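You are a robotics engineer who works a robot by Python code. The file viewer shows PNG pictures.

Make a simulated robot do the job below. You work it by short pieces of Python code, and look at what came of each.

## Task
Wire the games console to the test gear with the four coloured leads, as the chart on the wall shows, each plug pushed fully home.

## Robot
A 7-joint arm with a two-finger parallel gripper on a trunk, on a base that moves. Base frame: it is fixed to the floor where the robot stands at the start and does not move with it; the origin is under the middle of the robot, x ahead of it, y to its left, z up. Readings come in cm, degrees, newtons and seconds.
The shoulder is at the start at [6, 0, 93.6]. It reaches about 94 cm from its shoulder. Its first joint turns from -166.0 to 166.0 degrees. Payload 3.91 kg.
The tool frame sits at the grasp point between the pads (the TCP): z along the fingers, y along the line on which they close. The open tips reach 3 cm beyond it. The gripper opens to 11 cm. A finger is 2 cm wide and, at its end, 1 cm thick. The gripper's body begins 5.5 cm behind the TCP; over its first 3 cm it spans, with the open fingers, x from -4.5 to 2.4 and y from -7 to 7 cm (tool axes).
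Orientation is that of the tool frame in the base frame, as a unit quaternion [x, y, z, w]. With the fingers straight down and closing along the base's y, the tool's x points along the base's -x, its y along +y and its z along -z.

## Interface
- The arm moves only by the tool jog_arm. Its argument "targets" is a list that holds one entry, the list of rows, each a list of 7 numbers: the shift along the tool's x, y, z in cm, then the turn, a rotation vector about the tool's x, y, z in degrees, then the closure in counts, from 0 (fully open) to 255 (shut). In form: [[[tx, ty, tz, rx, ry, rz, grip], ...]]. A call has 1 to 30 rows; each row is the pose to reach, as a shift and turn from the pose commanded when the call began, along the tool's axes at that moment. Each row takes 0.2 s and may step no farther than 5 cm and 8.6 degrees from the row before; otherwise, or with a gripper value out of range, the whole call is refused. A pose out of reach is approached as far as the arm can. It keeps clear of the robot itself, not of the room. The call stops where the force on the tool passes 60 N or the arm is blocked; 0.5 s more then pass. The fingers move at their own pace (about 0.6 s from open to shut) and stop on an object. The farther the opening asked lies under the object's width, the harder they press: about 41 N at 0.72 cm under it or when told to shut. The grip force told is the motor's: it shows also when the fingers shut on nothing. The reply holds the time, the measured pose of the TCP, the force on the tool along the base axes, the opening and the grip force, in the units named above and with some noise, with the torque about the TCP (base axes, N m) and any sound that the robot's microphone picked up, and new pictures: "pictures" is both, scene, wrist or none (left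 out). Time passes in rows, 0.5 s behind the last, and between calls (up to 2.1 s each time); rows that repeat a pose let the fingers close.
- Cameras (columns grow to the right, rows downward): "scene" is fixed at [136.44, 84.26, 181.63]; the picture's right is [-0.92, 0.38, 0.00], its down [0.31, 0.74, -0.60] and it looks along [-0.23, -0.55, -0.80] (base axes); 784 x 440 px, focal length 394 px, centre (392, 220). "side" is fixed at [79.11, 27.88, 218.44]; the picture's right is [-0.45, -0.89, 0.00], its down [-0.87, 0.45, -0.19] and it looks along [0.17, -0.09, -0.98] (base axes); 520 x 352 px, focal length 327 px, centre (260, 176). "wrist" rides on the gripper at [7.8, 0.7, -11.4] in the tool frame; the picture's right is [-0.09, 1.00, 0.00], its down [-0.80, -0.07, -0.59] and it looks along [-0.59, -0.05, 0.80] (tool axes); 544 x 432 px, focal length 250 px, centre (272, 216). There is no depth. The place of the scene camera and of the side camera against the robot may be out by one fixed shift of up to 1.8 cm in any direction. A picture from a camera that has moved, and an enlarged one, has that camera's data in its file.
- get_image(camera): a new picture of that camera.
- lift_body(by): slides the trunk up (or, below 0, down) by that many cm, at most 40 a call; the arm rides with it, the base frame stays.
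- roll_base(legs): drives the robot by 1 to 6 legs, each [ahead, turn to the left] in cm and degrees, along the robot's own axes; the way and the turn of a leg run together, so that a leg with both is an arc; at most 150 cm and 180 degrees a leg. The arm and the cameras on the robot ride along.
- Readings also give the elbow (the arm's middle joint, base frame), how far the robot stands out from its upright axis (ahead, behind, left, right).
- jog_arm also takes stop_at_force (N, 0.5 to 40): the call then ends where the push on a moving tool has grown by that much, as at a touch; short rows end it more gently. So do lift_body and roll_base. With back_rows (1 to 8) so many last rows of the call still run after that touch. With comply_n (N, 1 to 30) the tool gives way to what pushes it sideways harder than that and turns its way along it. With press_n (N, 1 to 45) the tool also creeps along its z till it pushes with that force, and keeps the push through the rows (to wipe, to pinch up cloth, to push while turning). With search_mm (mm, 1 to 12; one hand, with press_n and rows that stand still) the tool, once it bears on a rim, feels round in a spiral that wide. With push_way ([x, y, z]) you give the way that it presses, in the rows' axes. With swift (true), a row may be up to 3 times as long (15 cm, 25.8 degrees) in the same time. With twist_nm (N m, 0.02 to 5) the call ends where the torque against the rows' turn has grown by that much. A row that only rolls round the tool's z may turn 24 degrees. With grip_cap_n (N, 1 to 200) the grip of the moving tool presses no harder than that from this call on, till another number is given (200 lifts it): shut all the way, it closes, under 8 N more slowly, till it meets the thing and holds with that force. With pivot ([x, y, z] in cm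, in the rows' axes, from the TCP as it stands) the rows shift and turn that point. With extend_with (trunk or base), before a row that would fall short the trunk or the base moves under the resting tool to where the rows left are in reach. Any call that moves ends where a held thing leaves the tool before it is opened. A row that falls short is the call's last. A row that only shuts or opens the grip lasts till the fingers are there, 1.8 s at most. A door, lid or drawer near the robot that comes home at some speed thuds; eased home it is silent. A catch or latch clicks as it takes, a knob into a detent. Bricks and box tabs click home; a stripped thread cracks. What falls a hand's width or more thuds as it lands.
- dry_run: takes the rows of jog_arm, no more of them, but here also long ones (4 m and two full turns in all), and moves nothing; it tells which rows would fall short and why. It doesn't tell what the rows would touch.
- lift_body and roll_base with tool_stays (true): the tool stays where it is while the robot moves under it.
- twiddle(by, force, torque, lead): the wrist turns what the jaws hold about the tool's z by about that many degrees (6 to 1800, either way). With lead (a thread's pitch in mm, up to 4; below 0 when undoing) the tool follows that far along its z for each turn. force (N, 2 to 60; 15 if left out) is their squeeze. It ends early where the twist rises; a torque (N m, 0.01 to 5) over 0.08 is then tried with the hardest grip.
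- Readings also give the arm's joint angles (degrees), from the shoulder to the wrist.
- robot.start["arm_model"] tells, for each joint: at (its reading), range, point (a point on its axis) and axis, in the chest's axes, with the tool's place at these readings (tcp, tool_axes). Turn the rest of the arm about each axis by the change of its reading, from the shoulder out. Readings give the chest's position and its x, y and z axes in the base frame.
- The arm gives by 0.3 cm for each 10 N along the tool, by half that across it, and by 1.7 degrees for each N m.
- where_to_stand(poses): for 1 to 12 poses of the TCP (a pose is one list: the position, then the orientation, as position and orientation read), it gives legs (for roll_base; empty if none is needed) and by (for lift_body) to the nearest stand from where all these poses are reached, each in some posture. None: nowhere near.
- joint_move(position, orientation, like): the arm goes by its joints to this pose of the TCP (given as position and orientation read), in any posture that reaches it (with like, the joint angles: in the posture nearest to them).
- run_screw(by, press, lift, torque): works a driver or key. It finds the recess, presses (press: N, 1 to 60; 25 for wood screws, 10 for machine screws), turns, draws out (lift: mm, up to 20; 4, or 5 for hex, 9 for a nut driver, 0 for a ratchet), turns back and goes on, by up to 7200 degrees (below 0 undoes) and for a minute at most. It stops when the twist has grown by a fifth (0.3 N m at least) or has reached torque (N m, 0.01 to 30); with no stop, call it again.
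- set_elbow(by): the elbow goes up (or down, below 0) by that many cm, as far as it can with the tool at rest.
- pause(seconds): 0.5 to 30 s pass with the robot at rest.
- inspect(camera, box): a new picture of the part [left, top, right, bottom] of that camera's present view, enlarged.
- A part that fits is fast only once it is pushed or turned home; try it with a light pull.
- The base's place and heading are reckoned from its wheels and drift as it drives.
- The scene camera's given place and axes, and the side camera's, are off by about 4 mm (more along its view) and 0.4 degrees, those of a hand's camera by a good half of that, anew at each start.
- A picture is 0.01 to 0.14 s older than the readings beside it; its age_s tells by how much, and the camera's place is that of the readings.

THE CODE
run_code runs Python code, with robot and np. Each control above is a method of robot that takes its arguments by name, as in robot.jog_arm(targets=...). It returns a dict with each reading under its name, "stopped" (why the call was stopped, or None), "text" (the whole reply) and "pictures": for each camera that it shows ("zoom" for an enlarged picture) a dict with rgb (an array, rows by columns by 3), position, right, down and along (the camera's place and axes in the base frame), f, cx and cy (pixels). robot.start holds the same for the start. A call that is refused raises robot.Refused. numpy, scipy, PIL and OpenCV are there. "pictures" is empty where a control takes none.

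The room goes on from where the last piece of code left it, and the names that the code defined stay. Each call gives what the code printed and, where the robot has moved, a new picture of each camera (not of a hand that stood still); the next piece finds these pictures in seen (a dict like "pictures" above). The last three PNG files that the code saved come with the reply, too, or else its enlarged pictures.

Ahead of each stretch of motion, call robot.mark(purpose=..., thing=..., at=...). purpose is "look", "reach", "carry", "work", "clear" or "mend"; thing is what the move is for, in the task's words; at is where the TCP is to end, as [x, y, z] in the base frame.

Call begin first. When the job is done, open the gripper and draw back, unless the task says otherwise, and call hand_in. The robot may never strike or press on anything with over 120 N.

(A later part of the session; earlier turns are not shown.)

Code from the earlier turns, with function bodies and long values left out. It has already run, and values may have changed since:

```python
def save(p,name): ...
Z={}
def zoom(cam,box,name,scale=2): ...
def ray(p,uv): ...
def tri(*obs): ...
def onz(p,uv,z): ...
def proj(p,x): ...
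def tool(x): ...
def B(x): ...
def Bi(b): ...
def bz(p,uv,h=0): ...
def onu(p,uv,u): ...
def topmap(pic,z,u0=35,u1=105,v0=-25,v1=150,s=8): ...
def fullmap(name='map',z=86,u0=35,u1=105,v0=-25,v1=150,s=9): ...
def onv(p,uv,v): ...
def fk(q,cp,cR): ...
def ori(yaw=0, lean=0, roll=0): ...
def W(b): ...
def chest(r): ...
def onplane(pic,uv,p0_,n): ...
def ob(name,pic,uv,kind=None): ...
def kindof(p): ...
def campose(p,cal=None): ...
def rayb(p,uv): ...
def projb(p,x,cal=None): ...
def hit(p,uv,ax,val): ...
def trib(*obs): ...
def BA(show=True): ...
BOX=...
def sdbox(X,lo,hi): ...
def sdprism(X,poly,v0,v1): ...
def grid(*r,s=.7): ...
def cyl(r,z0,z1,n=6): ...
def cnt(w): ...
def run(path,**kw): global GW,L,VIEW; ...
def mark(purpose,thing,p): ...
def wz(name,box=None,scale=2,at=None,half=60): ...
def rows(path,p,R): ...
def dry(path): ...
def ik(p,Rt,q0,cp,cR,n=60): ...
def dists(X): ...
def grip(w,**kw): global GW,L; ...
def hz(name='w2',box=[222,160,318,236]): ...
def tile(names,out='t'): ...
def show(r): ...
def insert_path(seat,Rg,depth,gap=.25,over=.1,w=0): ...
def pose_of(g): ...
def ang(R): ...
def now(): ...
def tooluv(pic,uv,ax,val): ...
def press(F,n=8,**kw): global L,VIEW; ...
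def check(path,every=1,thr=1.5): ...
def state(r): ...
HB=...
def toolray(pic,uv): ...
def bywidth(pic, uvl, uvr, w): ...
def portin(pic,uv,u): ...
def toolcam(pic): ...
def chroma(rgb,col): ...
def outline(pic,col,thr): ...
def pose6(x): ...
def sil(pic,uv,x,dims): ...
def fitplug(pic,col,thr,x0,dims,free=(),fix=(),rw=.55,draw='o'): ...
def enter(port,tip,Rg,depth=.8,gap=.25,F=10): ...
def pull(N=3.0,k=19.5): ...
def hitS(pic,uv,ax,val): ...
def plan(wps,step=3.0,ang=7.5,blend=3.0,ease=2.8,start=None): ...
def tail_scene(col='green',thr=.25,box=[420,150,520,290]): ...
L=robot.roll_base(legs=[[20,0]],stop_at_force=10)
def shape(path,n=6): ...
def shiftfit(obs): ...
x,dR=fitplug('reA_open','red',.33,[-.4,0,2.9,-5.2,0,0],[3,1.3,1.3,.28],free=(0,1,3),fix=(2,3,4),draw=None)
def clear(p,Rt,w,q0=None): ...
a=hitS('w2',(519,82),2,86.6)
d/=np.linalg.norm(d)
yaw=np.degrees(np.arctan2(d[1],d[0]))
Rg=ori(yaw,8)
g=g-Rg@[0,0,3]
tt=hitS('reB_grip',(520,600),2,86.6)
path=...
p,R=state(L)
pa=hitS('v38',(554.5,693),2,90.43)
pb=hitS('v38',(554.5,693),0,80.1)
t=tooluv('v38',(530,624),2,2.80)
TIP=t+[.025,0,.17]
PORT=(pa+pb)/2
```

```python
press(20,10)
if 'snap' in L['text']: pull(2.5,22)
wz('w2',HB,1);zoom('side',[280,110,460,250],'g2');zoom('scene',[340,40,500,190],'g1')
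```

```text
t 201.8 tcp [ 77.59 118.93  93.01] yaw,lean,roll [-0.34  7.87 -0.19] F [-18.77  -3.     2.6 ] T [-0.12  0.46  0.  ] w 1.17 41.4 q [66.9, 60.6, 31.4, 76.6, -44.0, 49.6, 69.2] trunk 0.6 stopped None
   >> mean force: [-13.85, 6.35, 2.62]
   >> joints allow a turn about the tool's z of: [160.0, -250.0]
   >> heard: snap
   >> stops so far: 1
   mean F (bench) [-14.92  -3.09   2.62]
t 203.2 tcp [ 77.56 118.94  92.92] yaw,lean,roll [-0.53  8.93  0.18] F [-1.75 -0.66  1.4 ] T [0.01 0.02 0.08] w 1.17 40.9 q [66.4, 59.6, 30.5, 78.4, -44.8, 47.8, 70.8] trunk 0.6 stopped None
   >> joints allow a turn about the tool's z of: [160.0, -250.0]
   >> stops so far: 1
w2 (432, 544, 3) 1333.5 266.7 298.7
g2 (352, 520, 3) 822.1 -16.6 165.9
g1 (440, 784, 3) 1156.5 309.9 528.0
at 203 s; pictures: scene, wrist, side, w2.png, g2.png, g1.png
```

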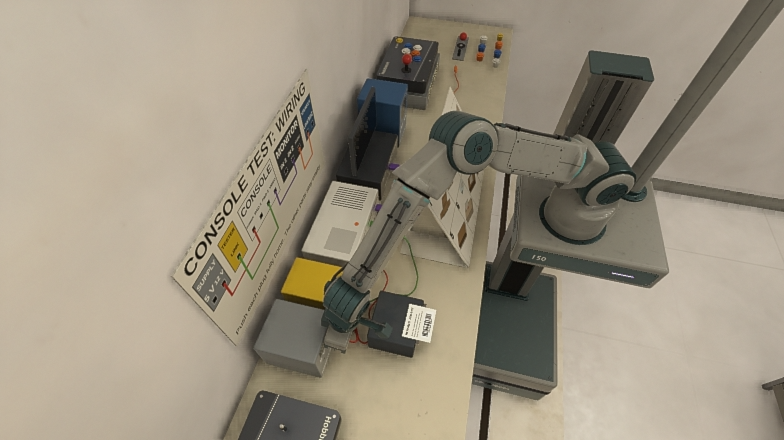

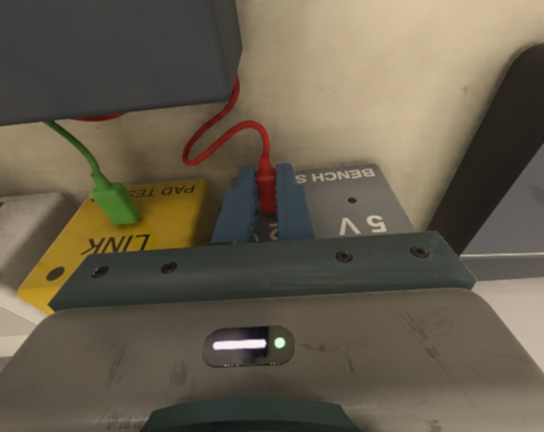

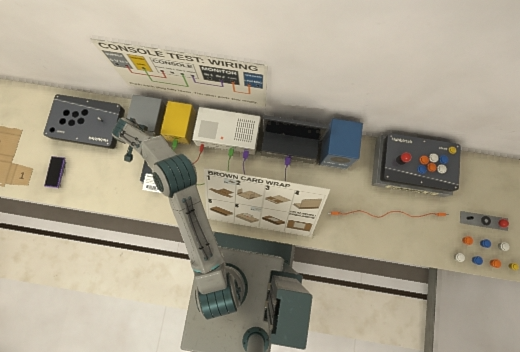

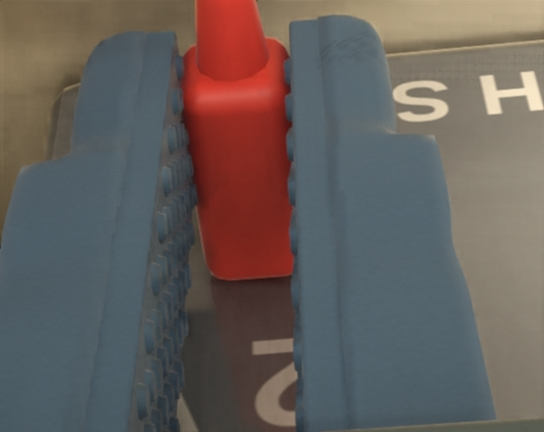

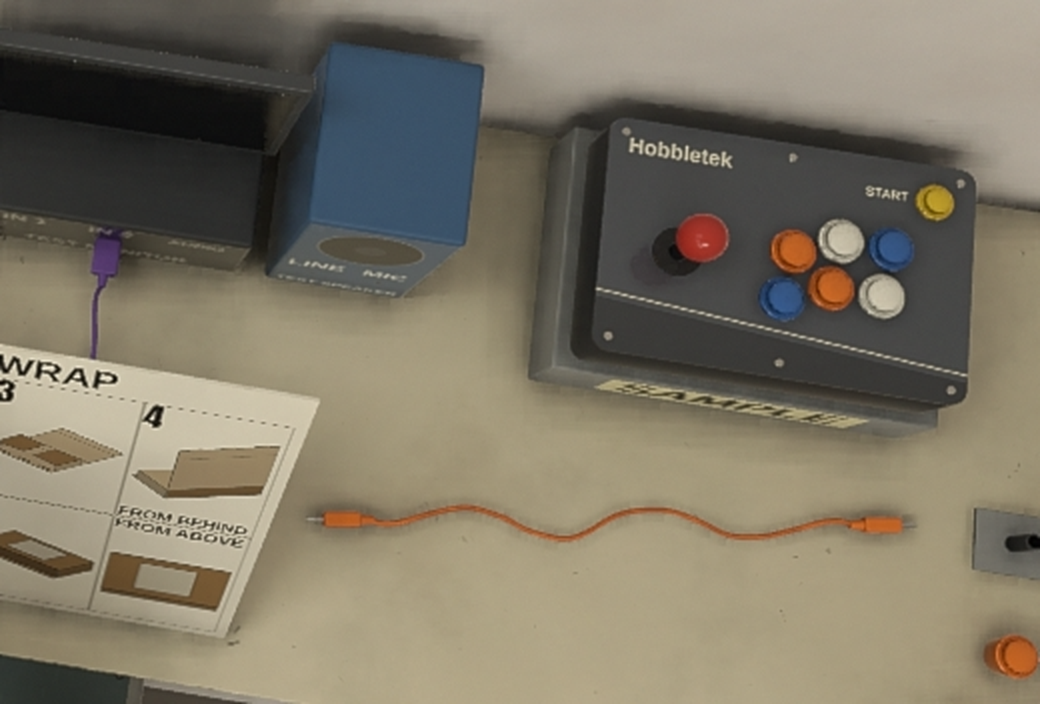

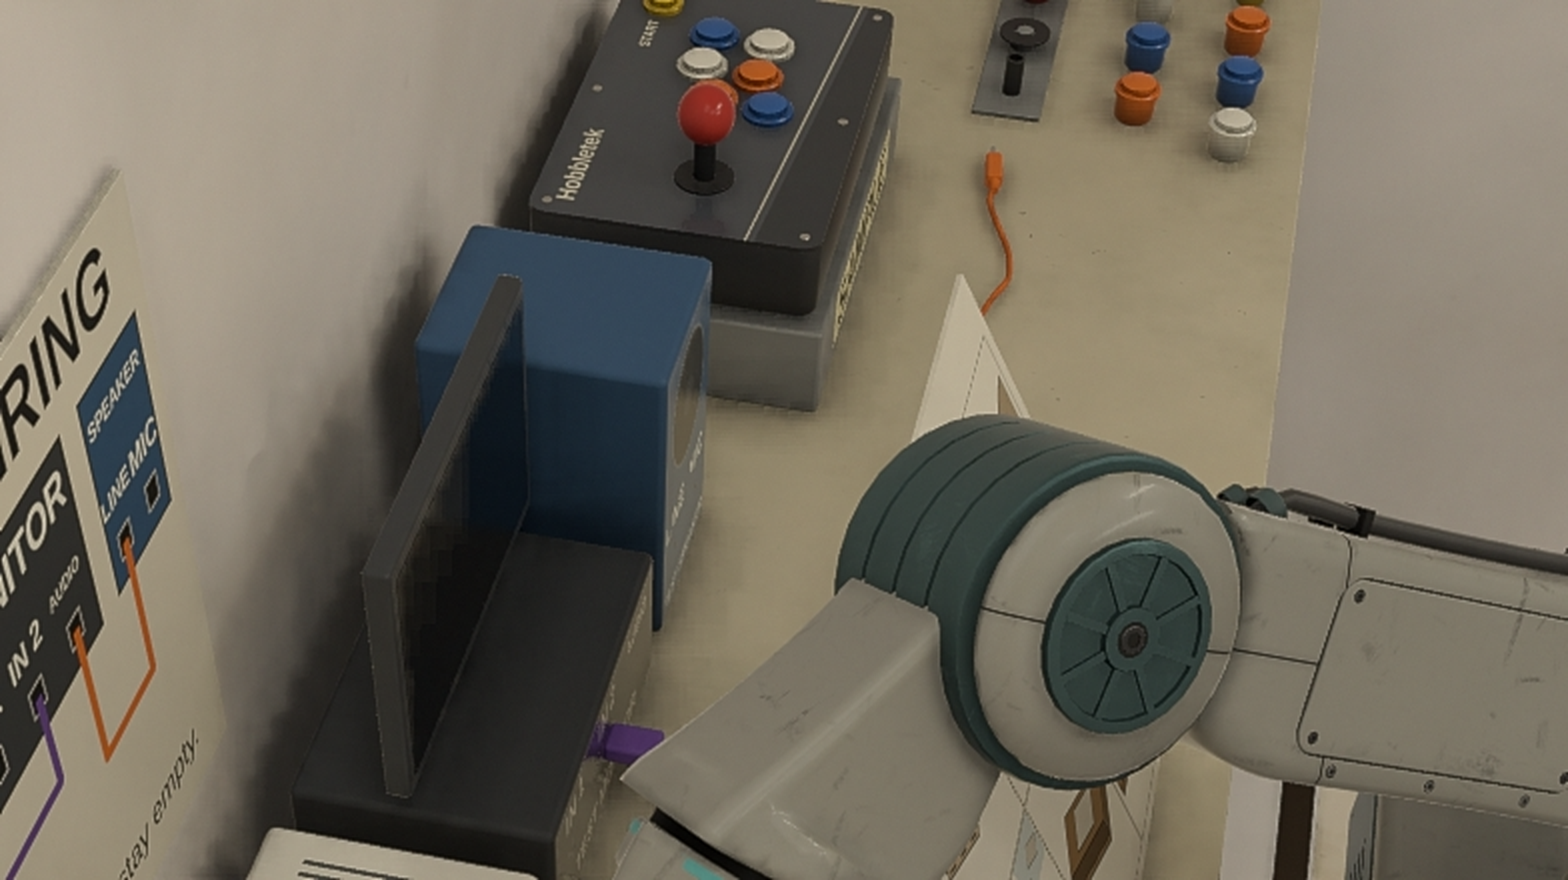

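```python
p,R=state(L);run([(p-[x,0,0],R,0) for x in (.14,.28)]);wz('w2',HB,1)
print('sample screw',trib(('g1',(805,237)),('g2',(608,336))),'speaker top',trib(('g1',(710,260)),('g2',(465,245))),trib(('g1',(665,385)),('g2',(310,221))))
import copy
L0=L
def withbase(dv):
    r=dict(L0);r['chest position']=list(np.array(L0['chest position'])+W([0,dv,0]));return r
def tcp_for(tipw,Rg,lean,back=3.3,h=2.65):
    tip=np.array([-back*np.cos(np.radians(lean)),0,h+back*np.sin(np.radians(lean))]);return np.array(tipw)-Rg@tip
for dv in (0,-38):
    L=withbase(dv)
    for lean in (19,23):
        for roll in (0,10,20,30):
            out=[]
            for u,dl in ((79.6,0),(81.8,-1.5)):
                Rg=ori(0,lean+dl,roll);c_,q,e=clear(tcp_for([u,46.45,90.45],Rg,lean),Rg,1.2,[130 if dv==0 else 90,45,0,100,10,30,-10]);out.append((c_[:2],q[4:6].round(0)))
            print(dv,lean,roll,out)
    for roll in (0,-6,-10):
        for u,dl in ((79.6,0),(81.8,-1.5)):
            Rg=ori(0,2+dl,roll);c_,q,e=clear(tcp_for([u,55.9,90.45],Rg,2),Rg,1.2,[110 if dv==0 else 70,45,0,100,0,30,-10]);print('AUDIO',dv,roll,c_[:4])
L=L0
```

```text
t 203.8 tcp [ 77.6  118.84  92.91] yaw,lean,roll [-0.53  9.39  0.12] F [7.2  0.33 0.9 ] T [ 0.   -0.17  0.05] w 1.17 40.7 q [66.2, 59.2, 30.1, 78.9, -45.1, 47.1, 71.4] trunk 0.6 stopped None
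   >> joints allow a turn about the tool's z of: [160.0, -250.0]
   >> stops so far: 1
w2 (432, 544, 3) 1333.5 266.7 298.7
sample screw (array([77.55, 25.19, 97.37]), [0.048, 0.048]) speaker top (array([ 80.74,  38.2 , 103.84]), [0.036, 0.036]) (array([ 80.68,  49.3 , 103.67]), [0.021, 0.021])
0 19 0 [([(0.0, 'wrist', 'card'), (0.7, 'cam', 'card')], array([ 0., 17.])), ([(0.2, 'motor', 'speaker'), (0.8, 'finger', 'speaker')], array([ 0., 21.]))]
0 19 10 [([(1.8, 'wrist', 'card'), (2.0, 'cam', 'card')], array([ 5., 27.])), ([(0.2, 'motor', 'speaker'), (0.8, 'finger', 'speaker')], array([ 5., 31.]))]
0 19 20 [([(2.6, 'motor', 'speaker'), (3.0, 'finger', 'speaker')], array([ 9., 38.])), ([(0.2, 'motor', 'speaker'), (0.8, 'finger', 'speaker')], array([ 9., 41.]))]
0 19 30 [([(2.6, 'motor', 'speaker'), (3.0, 'finger', 'speaker')], array([12., 48.])), ([(0.2, 'motor', 'speaker'), (0.8, 'finger', 'speaker')], array([12., 51.]))]
0 23 0 [([(0.0, 'wrist', 'card'), (0.6, 'cam', 'card')], array([ 1., 12.])), ([(0.0, 'wrist', 'card'), (0.2, 'forearm', 'card')], array([ 1., 16.]))]
0 23 10 [([(0.9, 'wrist', 'card'), (1.5, 'forearm', 'card')], array([ 6., 23.])), ([(0.8, 'finger', 'speaker'), (0.8, 'motor', 'speaker')], array([ 6., 26.]))]
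0 23 20 [([(3.0, 'finger', 'speaker'), (3.3, 'motor', 'speaker')], array([10., 33.])), ([(0.8, 'finger', 'speaker'), (0.8, 'motor', 'speaker')], array([10., 36.]))]
0 23 30 [([(3.0, 'finger', 'speaker'), (3.3, 'motor', 'speaker')], array([13., 44.])), ([(0.8, 'finger', 'speaker'), (0.8, 'motor', 'speaker')], array([13., 47.]))]
AUDIO 0 0 [(1.2, 'cam', 'rib'), (2.0, 'body', 'speaker'), (2.1, 'cam', 'card'), (3.0, 'finger', 'monitor')]
AUDIO 0 0 [(0.4, 'body', 'speaker'), (0.8, 'finger', 'monitor'), (2.1, 'motor', 'screen'), (2.1, 'wrist', 'screen')]
AUDIO 0 -6 [(1.2, 'cam', 'rib'), (2.1, 'cam', 'card'), (2.4, 'body', 'speaker'), (3.0, 'finger', 'monitor')]
AUDIO 0 -6 [(0.8, 'finger', 'monitor'), (1.3, 'body', 'speaker'), (2.1, 'motor', 'screen'), (2.2, 'wrist', 'screen')]
AUDIO 0 -10 [(1.2, 'cam', 'rib'), (2.2, 'cam', 'card'), (2.8, 'body', 'speaker'), (3.0, 'finger', 'monitor')]
AUDIO 0 -10 [(0.8, 'finger', 'monitor'), (2.0, 'body', 'speaker'), (2.1, 'motor', 'screen'), (2.2, 'wrist', 'screen')]
-38 19 0 [([(0.0, 'wrist', 'card'), (0.7, 'cam', 'card')], array([12., -0.])), ([(0.2, 'motor', 'speaker'), (0.8, 'finger', 'speaker')], array([11.,  5.]))]
-38 19 10 [([(1.1, 'wrist', 'card'), (2.0, 'cam', 'card')], array([17., -2.])), ([(0.2, 'motor', 'speaker'), (0.8, 'finger', 'speaker')], array([17.,  4.]))]
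-38 19 20 [([(2.6, 'motor', 'speaker'), (3.0, 'finger', 'speaker')], array([21., -1.])), ([(0.2, 'motor', 'speaker'), (0.8, 'finger', 'speaker')], array([22.,  4.]))]
-38 19 30 [([(2.6, 'motor', 'speaker'), (3.0, 'finger', 'speaker')], array([24.,  1.])), ([(0.2, 'motor', 'speaker'), (0.8, 'finger', 'speaker')], array([26.,  6.]))]
-38 23 0 [([(0.0, 'wrist', 'card'), (0.6, 'cam', 'card')], array([13., -7.])), ([(0.0, 'wrist', 'card'), (0.8, 'finger', 'speaker')], array([12., -1.]))]
-38 23 10 [([(0.5, 'wrist', 'card'), (1.8, 'cam', 'card')], array([16., -9.])), ([(0.8, 'finger', 'speaker'), (0.8, 'motor', 'speaker')], array([17., -3.]))]
-38 23 20 [([(3.0, 'finger', 'speaker'), (3.3, 'motor', 'speaker')], array([18., -8.])), ([(0.8, 'finger', 'speaker'), (0.8, 'motor', 'speaker')], array([20., -3.]))]
-38 23 30 [([(3.0, 'finger', 'speaker'), (3.3, 'motor', 'speaker')], array([20., -6.])), ([(0.8, 'finger', 'speaker'), (0.8, 'motor', 'speaker')], array([23., -1.]))]
AUDIO -38 0 [(1.2, 'cam', 'rib'), (2.0, 'body', 'speaker'), (2.1, 'cam', 'card'), (3.0, 'finger', 'monitor')]
AUDIO -38 0 [(0.4, 'body', 'speaker'), (0.8, 'finger', 'monitor'), (2.1, 'motor', 'screen'), (2.3, 'neck', 'screen')]
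AUDIO -38 -6 [(1.2, 'cam', 'rib'), (2.1, 'cam', 'card'), (2.4, 'body', 'speaker'), (3.0, 'finger', 'monitor')]
AUDIO -38 -6 [(0.8, 'finger', 'monitor'), (1.3, 'body', 'speaker'), (2.1, 'motor', 'screen'), (2.3, 'neck', 'screen')]
AUDIO -38 -10 [(1.2, 'cam', 'rib'), (2.2, 'cam', 'card'), (2.8, 'body', 'speaker'), (3.0, 'finger', 'monitor')]
AUDIO -38 -10 [(0.8, 'finger', 'monitor'), (2.0, 'body', 'speaker'), (2.1, 'motor', 'screen'), (2.2, 'wrist', 'screen')]
at 204 s; pictures: scene, wrist, side, w2.png
```

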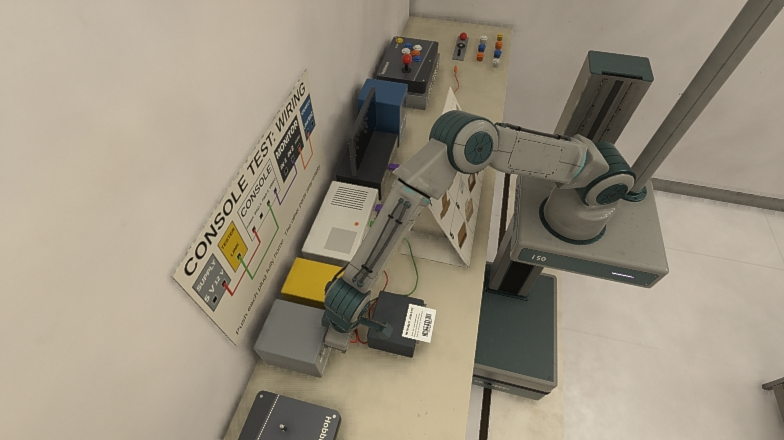

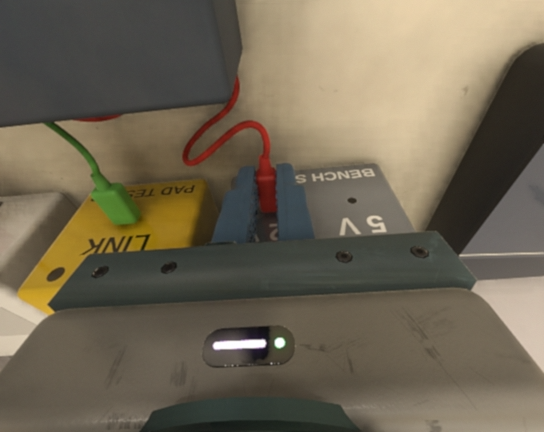

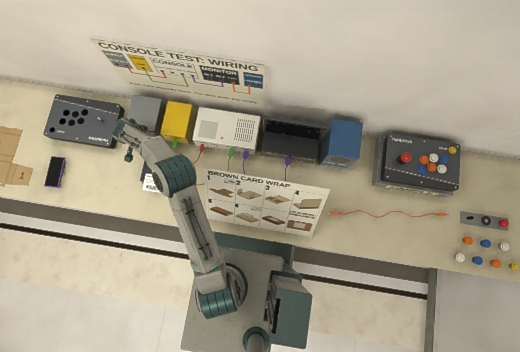

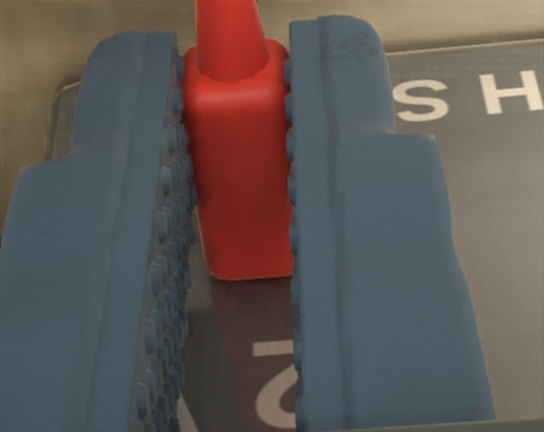

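```python
BOX.update({'pPOWER':(77.4,80.5,96.9,98.3,91.3),'p12V':(77.3,80.3,118.1,119.4,91.3),'speaker':(80.75,94,38.0,49.5,104.2),'sample':(75.3,94,-6,27.6,98)})
t=hit('c4',(97,223),2,86.55);a=hit('c4',(199,224),2,86.55);d=t-a;d/=np.linalg.norm(d);yaw=np.degrees(np.arctan2(d[1],d[0]));print(t,a,yaw)
Rg=ori(yaw,1);g=t-3.25*d;g[2]=86.2;g=g-Rg@[0,0,3];print(g)
GW=3.0
path=plan([((77.1,118.9,96),ori(1,9),3.0),((73,112,107),ori(15,7),3.0),((62,92,117),ori(40,4),3.0),((60,50,117),ori(85,2),3.0),((61.5,38,108),ori(yaw-2,1),3.0),(g+[0,-1,8],Rg,3.0),(g+[0,0,3.3],Rg,3.0)],step=4.4,ang=7.5,blend=4)
m=check(path)
q=None
for a_ in path: c_,q,e=clear(a_[0],a_[1],3,q)
print(clear(g,Rg,3,q)[0][:4],clear(g,Rg,3,[140,45,0,115,0,22,-140])[0][:4])
dry(path)
```

```text
[61.5  43.55 86.55] [62.34 38.33 86.55] 99.06819742762832
[62.02 40.29 89.2 ]
0 [ 77.35 118.87  94.46] [(0.9, 'finger', 'p12V'), (1.3, 'finger', 'supply'), (3.1, 'finger', 'tester')] [ 67.  57.  31.  80. -44.  48.  70.] 
27 [62.02 40.29 92.5 ] [(4.0, 'motor', 'card'), (4.2, 'neck', 'card'), (4.2, 'wrist', 'card')] [ 157.   47.   24.  104.  -29.   36. -125.] 
rows 28 min clearance 0.9
[(3.7, 'wrist', 'card'), (4.2, 'neck', 'card'), (4.3, 'motor', 'card'), (6.1, 'forearm', 'card')] [(3.5, 'wrist', 'card'), (4.2, 'neck', 'card'), (4.3, 'motor', 'card'), (4.6, 'forearm', 'card')]
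dry: every row is in reach
at 204 s; pictures: scene, wrist, side
```

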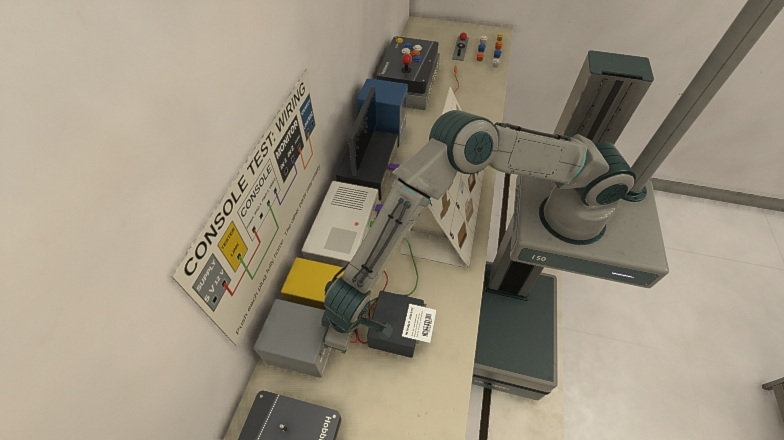

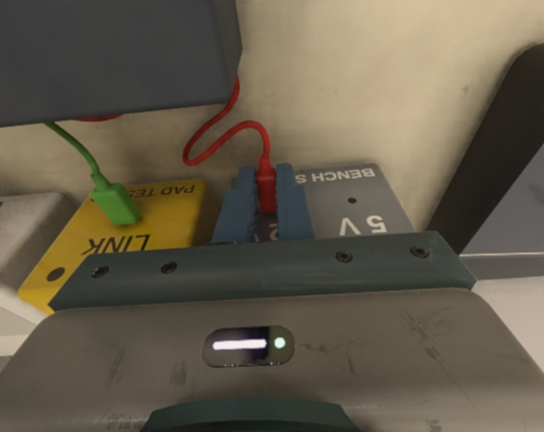

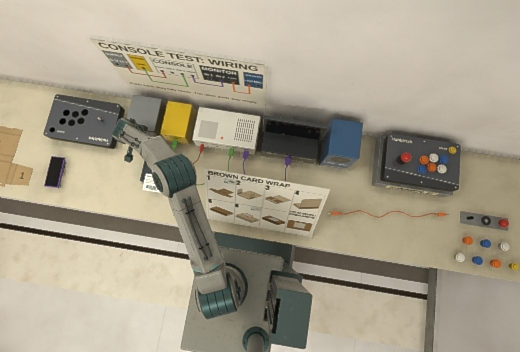

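```python
mark('clear','red plug in supply 12 V',[77.1,118.9,96]);grip(3.0)
mark('reach','orange lead, near plug',g);run(path)
wz('w2',at=t-2.6*d,half=48);zoom('side',[110,105,230,195],'g2');zoom('scene',[300,230,450,380],'g1')
```

```text
t 205.2 tcp [ 77.57 118.96  93.08] yaw,lean,roll [-0.41  9.59  0.11] F [1.58 0.05 1.  ] T [-0.    0.02  0.  ] w 3.09 0.0 q [66.0, 59.2, 29.9, 78.9, -45.1, 47.1, 71.5] trunk 0.5 stopped None
   >> mean force: [-0.09, -0.72, 0.43]
   >> joints allow a turn about the tool's z of: [160.0, -250.0]
   >> stops so far: 1
   mean F (bench) [ 0.35 -0.63  0.43]
t 211.3 tcp [61.69 40.32 92.68] yaw,lean,roll [99.09  0.99  0.53] F [-1.44 -0.07  0.4 ] T [ 0.03 -0.    0.  ] w 3.09 0.0 q [139.8, 43.8, 1.1, 104.5, -1.4, 32.9, -146.7] trunk 0.5 stopped None
   >> joints allow a turn about the tool's z of: [360.0, 0.0]
   >> stops so far: 1
w2 (432, 544, 3) 1402.8 322.5 504.9
g2 (352, 520, 3) 1278.8 612.0 277.7
g1 (440, 784, 3) 1156.5 441.9 -29.3
at 211 s; pictures: scene, wrist, side, w2.png, g2.png, g1.png
```

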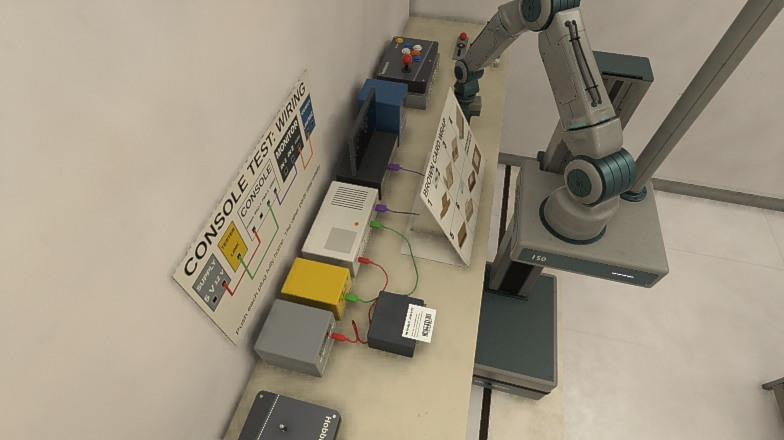

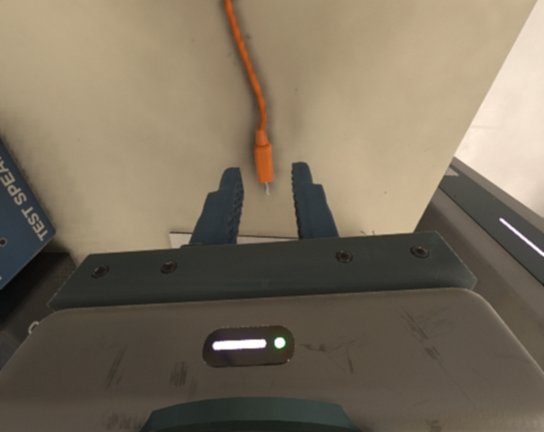

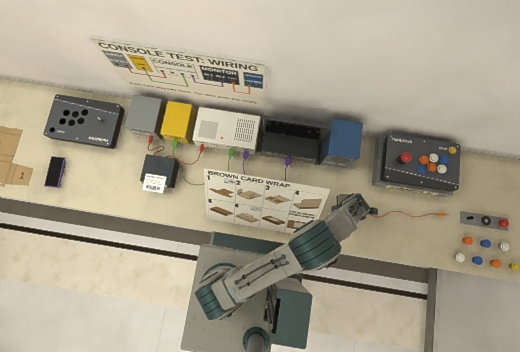

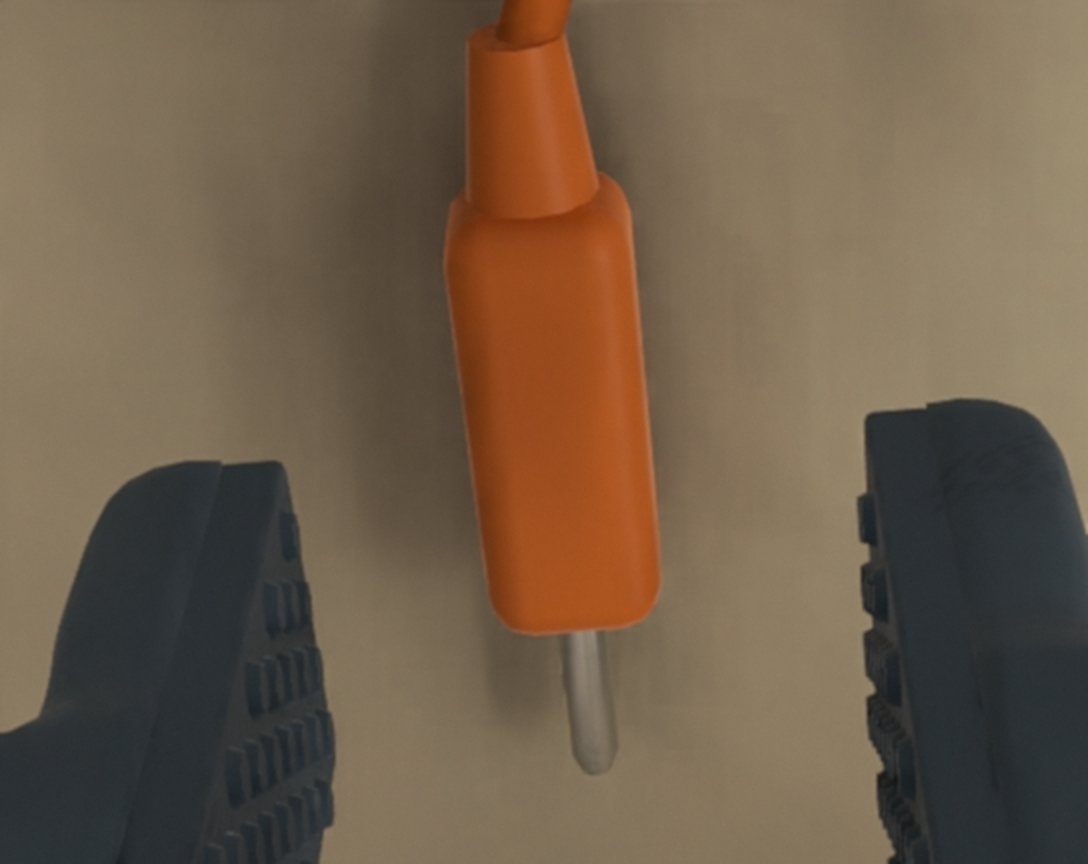

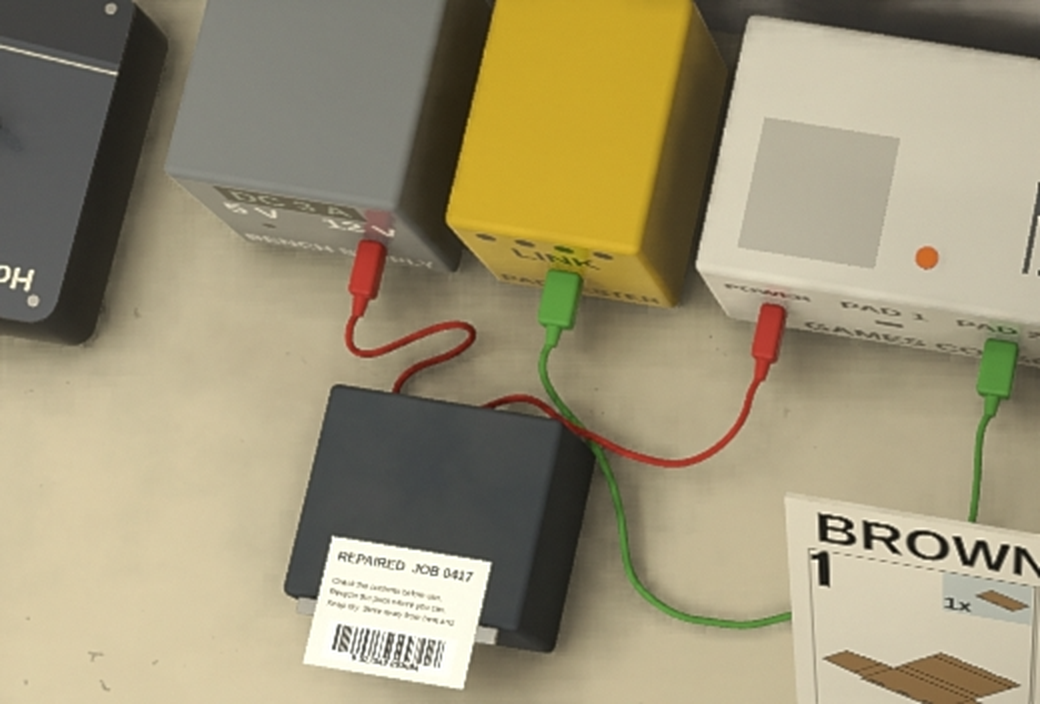

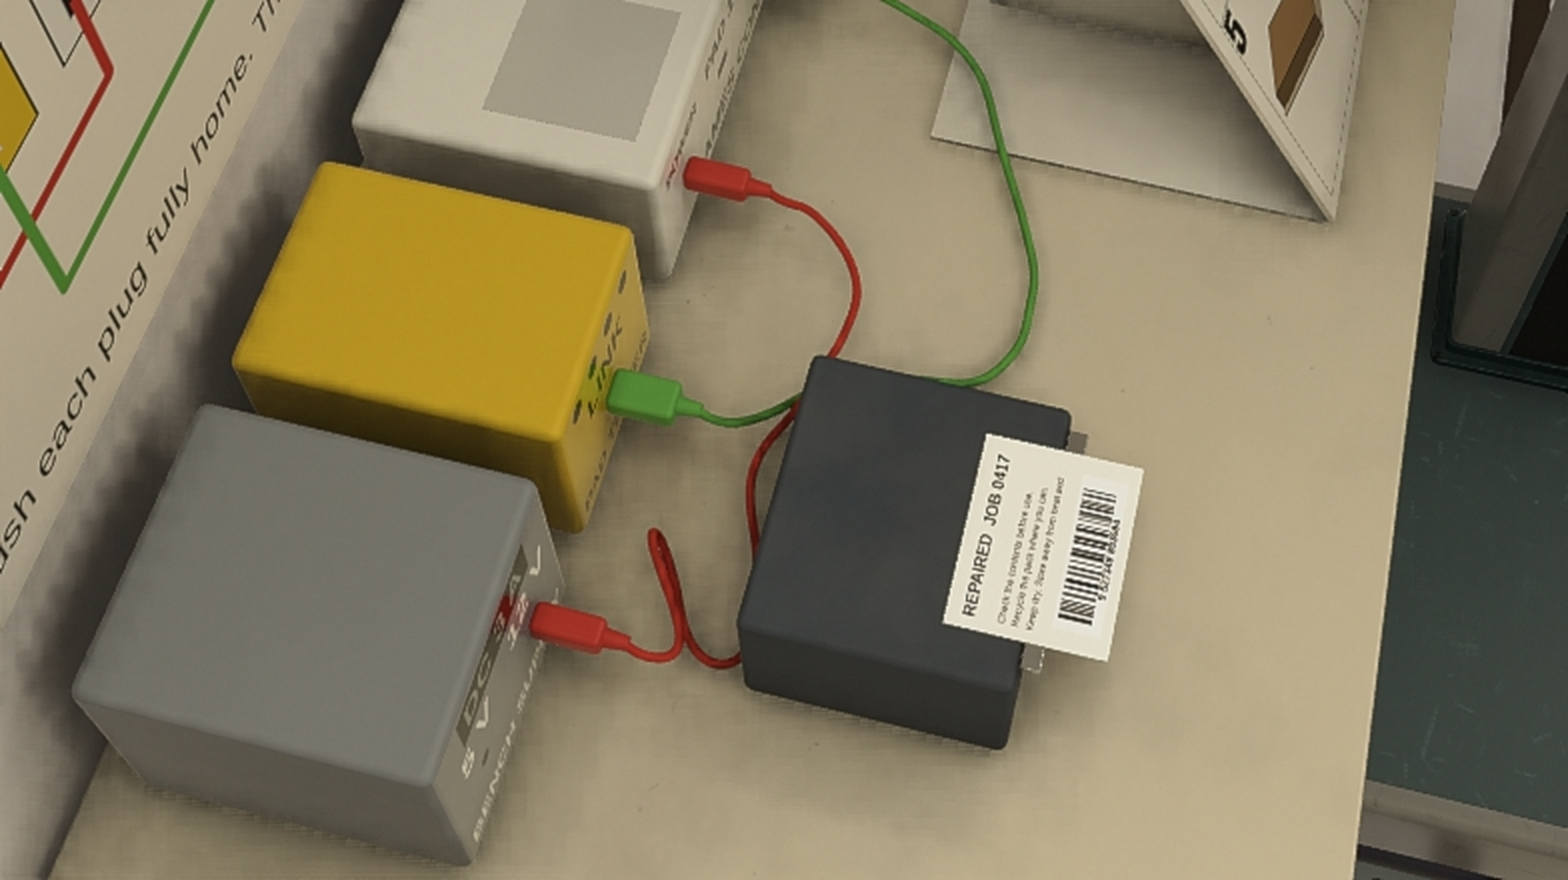

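```python
Z['orA_above']=Z['w2'];Sab=state(L)
a=hitS('w2',(517,38),2,86.52);t=hitS('w2',(596,773),2,86.62)
d=(t-a);d[2]=0;d/=np.linalg.norm(d);yaw=np.degrees(np.arctan2(d[1],d[0]));print(a,t,yaw)
Rg=ori(yaw,1);g=t-3.25*d;g[2]=86.18;g=g-Rg@[0,0,3];print(g)
path=plan([(g,Rg,3.0)],step=1.0,blend=1);check(path)
run(path,stop_at_force=6);So=state(L)
wz('orA_open',HB)
if not L['stopped']: grip(0)
wz('orA_grip',HB);Sg=state(L)
zc=(So[0][2]+Sg[0][2])/2-86.52
x,dO=fitplug('orA_open','orange',.32,[-.4,0,zc,0,1,0],[2.9,1.15,1.15,.25],free=(0,1,3),fix=(2,3,4),draw=None)
x2,_=fitplug('orA_above','orange',.32,[-.4,0,zc+3.5,0,1,0],dO,fix=(4,),draw=None);print(Sab[0][2]-So[0][2],x2[2]-x[2])
```

```text
[62.25 38.22 86.52] [61.45 43.48 86.62] 98.61099715468283
[61.95 40.22 89.18]
5 [61.95 40.22 89.18] [(3.7, 'wrist', 'card'), (4.2, 'neck', 'card'), (4.4, 'motor', 'card')] [ 140.   49.    1.  103.   -1.   30. -147.] 
rows 6 min clearance 3.7
t 213.2 tcp [61.94 40.06 89.2 ] yaw,lean,roll [98.62  1.2   0.07] F [ 0.55  0.77 -1.  ] T [-0.02  0.02  0.01] w 3.09 0.1 q [140.3, 48.3, 1.5, 103.2, -1.2, 29.5, -146.5] trunk 0.5 stopped None
   >> joints allow a turn about the tool's z of: [360.0, 0.0]
   >> stops so far: 1
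orA_open (432, 544, 3) 1333.5 266.7 298.7
t 213.8 tcp [61.94 40.09 89.23] yaw,lean,roll [98.62  1.2   0.04] F [ 0.02  0.14 -0.5 ] T [0.03 0.02 0.01] w 1.08 41.4 q [140.3, 48.3, 1.5, 103.3, -1.2, 29.5, -146.6] trunk 0.5 stopped None
   >> mean force: [-0.09, 0.27, 0.18]
   >> joints allow a turn about the tool's z of: [360.0, 0.0]
   >> stops so far: 1
   mean F (bench) [-0.23  0.16  0.18]
orA_grip (432, 544, 3) 1333.5 266.7 298.7
orA_open centre [-0.57 -0.02  2.7 ] rot xyz [ 0.    1.   -0.31] dims [2.97 1.14 1.15 0.27] n 175 rms 0.005
orA_above centre [-0.24 -0.31  6.23] rot xyz [-0.47  1.    0.21] dims [2.97 1.14 1.15 0.27] n 163 rms 0.004
3.4820000165952365 3.5288061314941976
at 214 s; pictures: scene, wrist, side, orA_open.png, orA_grip.png
```

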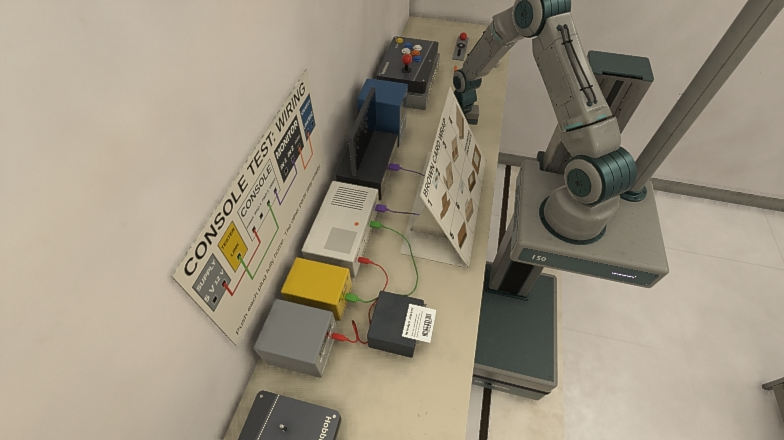

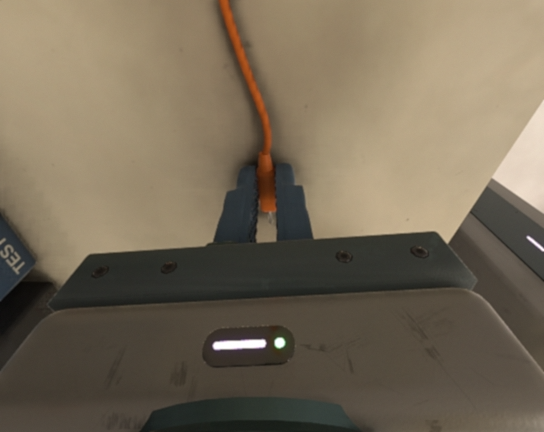

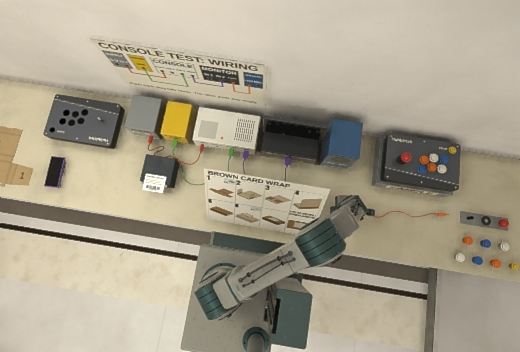

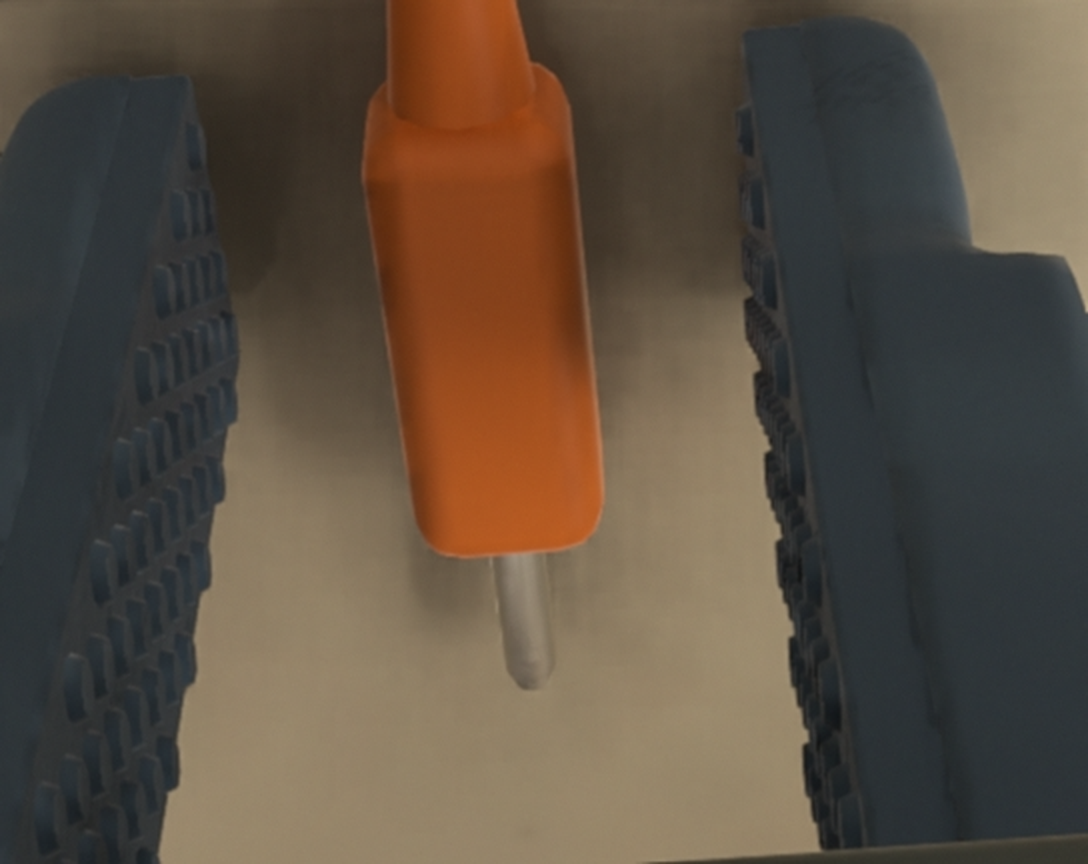

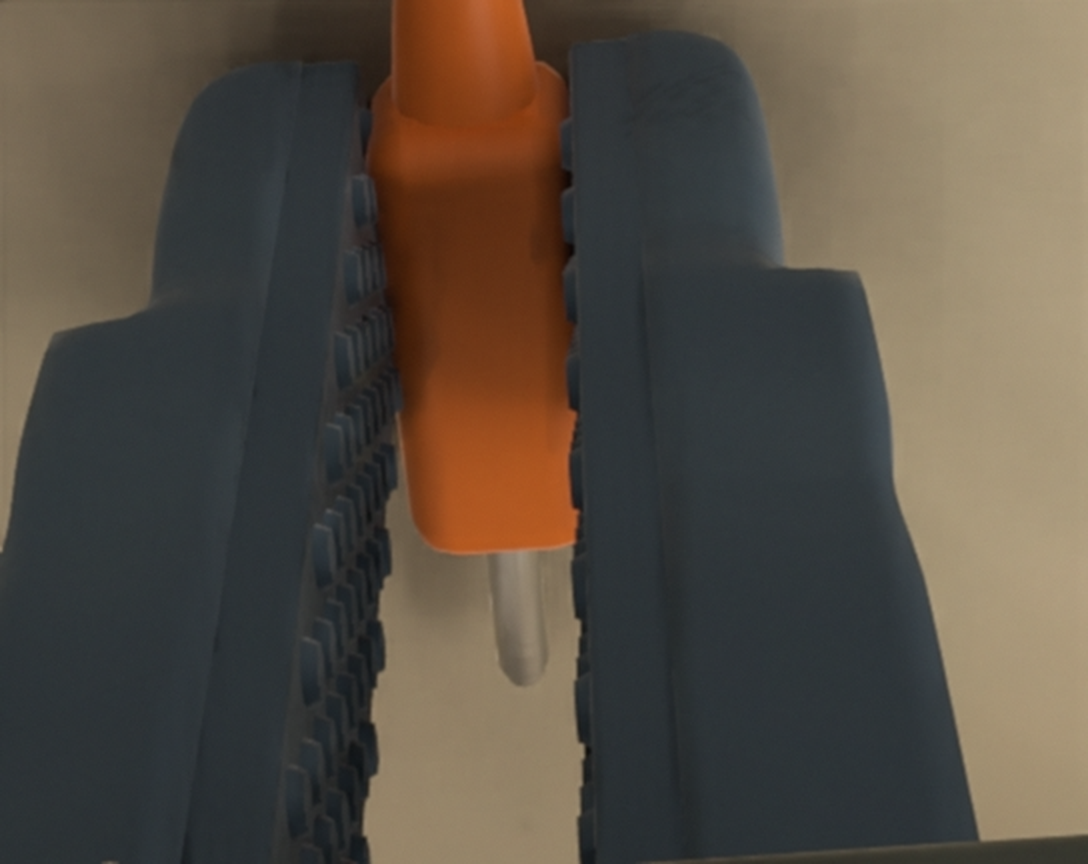

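```python
TIP=tooluv('orA_grip',(525,686),2,2.66)+[0,0,.09];print(TIP)
Rg=ori(.3,1.3,-5);pre=np.array([79.75,55.92,90.47])-Rg@TIP;print(pre)
path=plan([((63.5,39.5,93),ori(96,1)),((72,40.5,94),ori(76,1)),((73.8,48,94),ori(52,1)),((75,55,93.6),ori(30,1,-3)),(pre,Rg)],step=2.3,ang=6.5,blend=2)
if check(path,thr=1.8)>.9 and dry(path):
    mark('carry','orange plug to monitor AUDIO',pre);run(path)
    wz('v44b',[20,140,240,315]);wz('v44',[228,176,318,248]);zoom('side',[280,130,440,250],'g2')
```

```text
[-3.4  -0.05  2.75]
[76.28 56.19 93.13]
8 [73.04 44.81 94.  ] [(1.4, 'body', 'speaker'), (3.2, 'neck', 'card'), (3.6, 'wrist', 'card')] [ 122.   48.   -7.   93.   10.   40. -107.] 
9 [73.49 46.74 94.  ] [(1.1, 'body', 'speaker'), (2.5, 'wrist', 'card'), (2.8, 'neck', 'card')] [ 119.   47.   -9.   95.   12.   39. -101.] 
10 [73.9  48.68 93.95] [(0.9, 'body', 'speaker'), (2.0, 'wrist', 'card'), (2.9, 'forearm', 'card')] [116.  46. -10.  97.  14.  38. -94.] 
11 [74.25 50.62 93.85] [(0.8, 'body', 'speaker'), (2.1, 'wrist', 'card'), (2.8, 'cam', 'card')] [113.  45. -12. 100.  16.  36. -88.] 
12 [74.58 52.57 93.74] [(0.8, 'body', 'speaker'), (1.2, 'cam', 'card'), (2.3, 'wrist', 'card')] [109.  45. -14. 102.  18.  34. -81.] 
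13 [74.91 54.28 93.63] [(1.0, 'cam', 'card'), (1.6, 'body', 'speaker'), (2.4, 'wrist', 'card')] [106.  44. -16. 103.  20.  32. -75.] 
14 [75.2  55.16 93.53] [(1.0, 'cam', 'card'), (2.0, 'body', 'speaker'), (2.6, 'wrist', 'card')] [103.  45. -18. 104.  21.  31. -69.] 
15 [75.47 55.43 93.43] [(1.2, 'cam', 'card'), (2.0, 'body', 'speaker'), (2.1, 'cam', 'rib')] [101.  45. -20. 104.  23.  32. -63.] 
16 [75.73 55.68 93.33] [(0.9, 'cam', 'rib'), (1.4, 'cam', 'card'), (2.0, 'body', 'speaker')] [ 99.  46. -22. 104.  25.  32. -57.] 
17 [76.   55.92 93.23] [(1.0, 'cam', 'rib'), (1.8, 'cam', 'card'), (2.2, 'body', 'speaker')] [ 97.  47. -24. 103.  26.  32. -52.] 
18 [76.19 56.1  93.16] [(1.3, 'cam', 'rib'), (2.2, 'cam', 'card'), (2.4, 'body', 'speaker')] [ 95.  47. -25. 103.  27.  33. -48.] 
19 [76.28 56.19 93.13] [(1.5, 'cam', 'rib'), (2.2, 'cam', 'card'), (2.4, 'body', 'speaker')] [ 94.  47. -26. 103.  28.  33. -46.] 
rows 20 min clearance 0.8
at 214 s; pictures: none, as the robot has not moved
```

```python
path=plan([((63.5,39.5,92.6),ori(94,1)),((71.5,40,92.8),ori(58,1)),((75.3,45,92.6),ori(22,1)),((76.3,52,92.7),ori(7,.8,-2)),(pre,Rg)],step=2.3,ang=6.5,blend=2)
if check(path,thr=1.8)>.9 and dry(path):
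    mark('carry','orange plug to monitor AUDIO',pre);run(path)
    OB=[228,176,318,248]
    wz('v44b',[20,140,240,315]);wz('v44',OB);zoom('side',[280,130,440,250],'g2')
```

```text
11 [73.95 43.23 92.67] [(1.5, 'body', 'speaker'), (2.0, 'motor', 'speaker'), (3.3, 'neck', 'speaker')] [119.  52. -14.  89.  18.  41. -86.] 
12 [74.62 44.11 92.64] [(1.2, 'body', 'speaker'), (1.3, 'motor', 'speaker'), (2.6, 'neck', 'speaker')] [117.  52. -16.  89.  20.  42. -80.] 
13 [75.21 45.29 92.62] [(0.6, 'motor', 'speaker'), (1.1, 'body', 'speaker'), (2.0, 'neck', 'speaker')] [114.  52. -17.  90.  22.  41. -74.] 
14 [75.61 47.17 92.63] [(0.2, 'motor', 'speaker'), (1.1, 'body', 'speaker'), (1.6, 'neck', 'speaker')] [111.  51. -19.  92.  23.  40. -68.] 
15 [75.93 49.38 92.66] [(-0.0, 'motor', 'speaker'), (1.2, 'body', 'speaker'), (1.3, 'neck', 'speaker')] [108.  50. -20.  95.  25.  38. -63.] 
16 [76.19 51.59 92.72] [(1.1, 'motor', 'speaker'), (1.3, 'body', 'speaker'), (1.7, 'neck', 'speaker')] [104.  49. -22.  97.  26.  37. -57.] 
17 [76.29 53.81 92.89] [(1.6, 'body', 'speaker'), (1.6, 'cam', 'rib'), (2.3, 'cam', 'card')] [100.  48. -23. 100.  27.  35. -51.] 
18 [76.29 55.39 93.05] [(1.4, 'cam', 'rib'), (1.9, 'body', 'speaker'), (2.3, 'cam', 'card')] [ 96.  48. -25. 102.  27.  33. -47.] 
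19 [76.28 56.19 93.13] [(1.5, 'cam', 'rib'), (2.2, 'cam', 'card'), (2.4, 'body', 'speaker')] [ 95.  47. -25. 103.  27.  33. -45.] 
rows 20 min clearance -0.0
at 214 s; pictures: none, as the robot has not moved
```

```python
def quick(p,R,q0): 
    c_,q,e=clear(np.array(p),R,1.2,q0);return c_[0]
q0=[115,47,-10,97,14,38,-90]
for v in (44,47,50,52.5,54.5):
    best=[]
    for yaw in (20,35,50,65):
        for lean,roll in ((1,0),(1,-4),(5,0)):
            best.append(max((quick([u,v,91.5],ori(yaw,lean,roll),q0),u,yaw,lean,roll) for u in (73,73.6,74.2,74.8,75.4,76)))
    print(v,sorted(best)[::-1][:4])
```

```text
44 [((2.4, 'forearm', 'card'), 73, 35, 5, 0), ((2.4, 'body', 'speaker'), 73, 35, 1, 0), ((2.3, 'forearm', 'card'), 73, 20, 1, 0), ((2.2, 'forearm', 'card'), 73.6, 20, 5, 0)]
47 [((1.6, 'motor', 'speaker'), 74.2, 20, 1, 0), ((1.5, 'forearm', 'card'), 73, 65, 5, 0), ((1.5, 'body', 'speaker'), 73, 65, 1, 0), ((1.4, 'body', 'speaker'), 73.6, 50, 5, 0)]
50 [((1.4, 'motor', 'speaker'), 74.8, 20, 1, -4), ((1.2, 'forearm', 'card'), 73.6, 35, 1, 0), ((1.2, 'cam', 'card'), 74.2, 20, 1, 0), ((1.1, 'forearm', 'card'), 74.8, 20, 5, 0)]
52.5 [((1.7, 'body', 'speaker'), 74.8, 20, 1, 0), ((1.6, 'cam', 'card'), 74.8, 20, 1, -4), ((1.4, 'forearm', 'card'), 73.6, 65, 1, 0), ((1.4, 'body', 'speaker'), 75.4, 20, 5, 0)]
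54.5 [((1.9, 'forearm', 'card'), 74.2, 65, 1, 0), ((1.9, 'body', 'speaker'), 74.8, 50, 1, 0), ((1.8, 'forearm', 'card'), 74.2, 35, 1, 0), ((1.8, 'body', 'speaker'), 75.4, 50, 1, -4)]
at 214 s; pictures: none, as the robot has not moved
```

```python
path=plan([((63.5,39.5,92.3),ori(94,1)),((70.5,40,92.3),ori(58,1)),((73.1,44,91.8),ori(30,1)),((74.15,47,91.7),ori(21,1,-1)),((74.7,50.2,91.7),ori(19,1,-2)),((75.2,52.7,91.9),ori(16,1,-3)),((76.1,55,92.6),ori(7,1,-4.5)),(pre,Rg)],step=2.0,ang=6.5,blend=1.5)
if check(path,thr=1.5)>.9 and dry(path):
    mark('carry','orange plug to monitor AUDIO',pre);run(path)
    OB=[228,176,318,248]
    wz('v44b',[20,140,240,315]);wz('v44',OB);zoom('side',[280,130,440,250],'g2')
```

```text
15 [74.63 49.75 91.72] [(1.3, 'motor', 'speaker'), (1.4, 'cam', 'card'), (2.0, 'body', 'speaker')] [109.  49. -18.  98.  24.  34. -69.] 
18 [76.01 54.89 92.6 ] [(0.8, 'cam', 'rib'), (1.7, 'body', 'speaker'), (2.2, 'cam', 'card')] [ 98.  48. -24. 102.  27.  32. -53.] 
19 [76.22 55.79 92.95] [(1.3, 'cam', 'rib'), (2.1, 'body', 'speaker'), (2.3, 'cam', 'card')] [ 95.  48. -25. 103.  28.  33. -48.] 
20 [76.28 56.19 93.13] [(1.5, 'cam', 'rib'), (2.2, 'cam', 'card'), (2.4, 'body', 'speaker')] [ 94.  48. -26. 103.  28.  33. -46.] 
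rows 21 min clearance 0.8
at 214 s; pictures: none, as the robot has not moved
```

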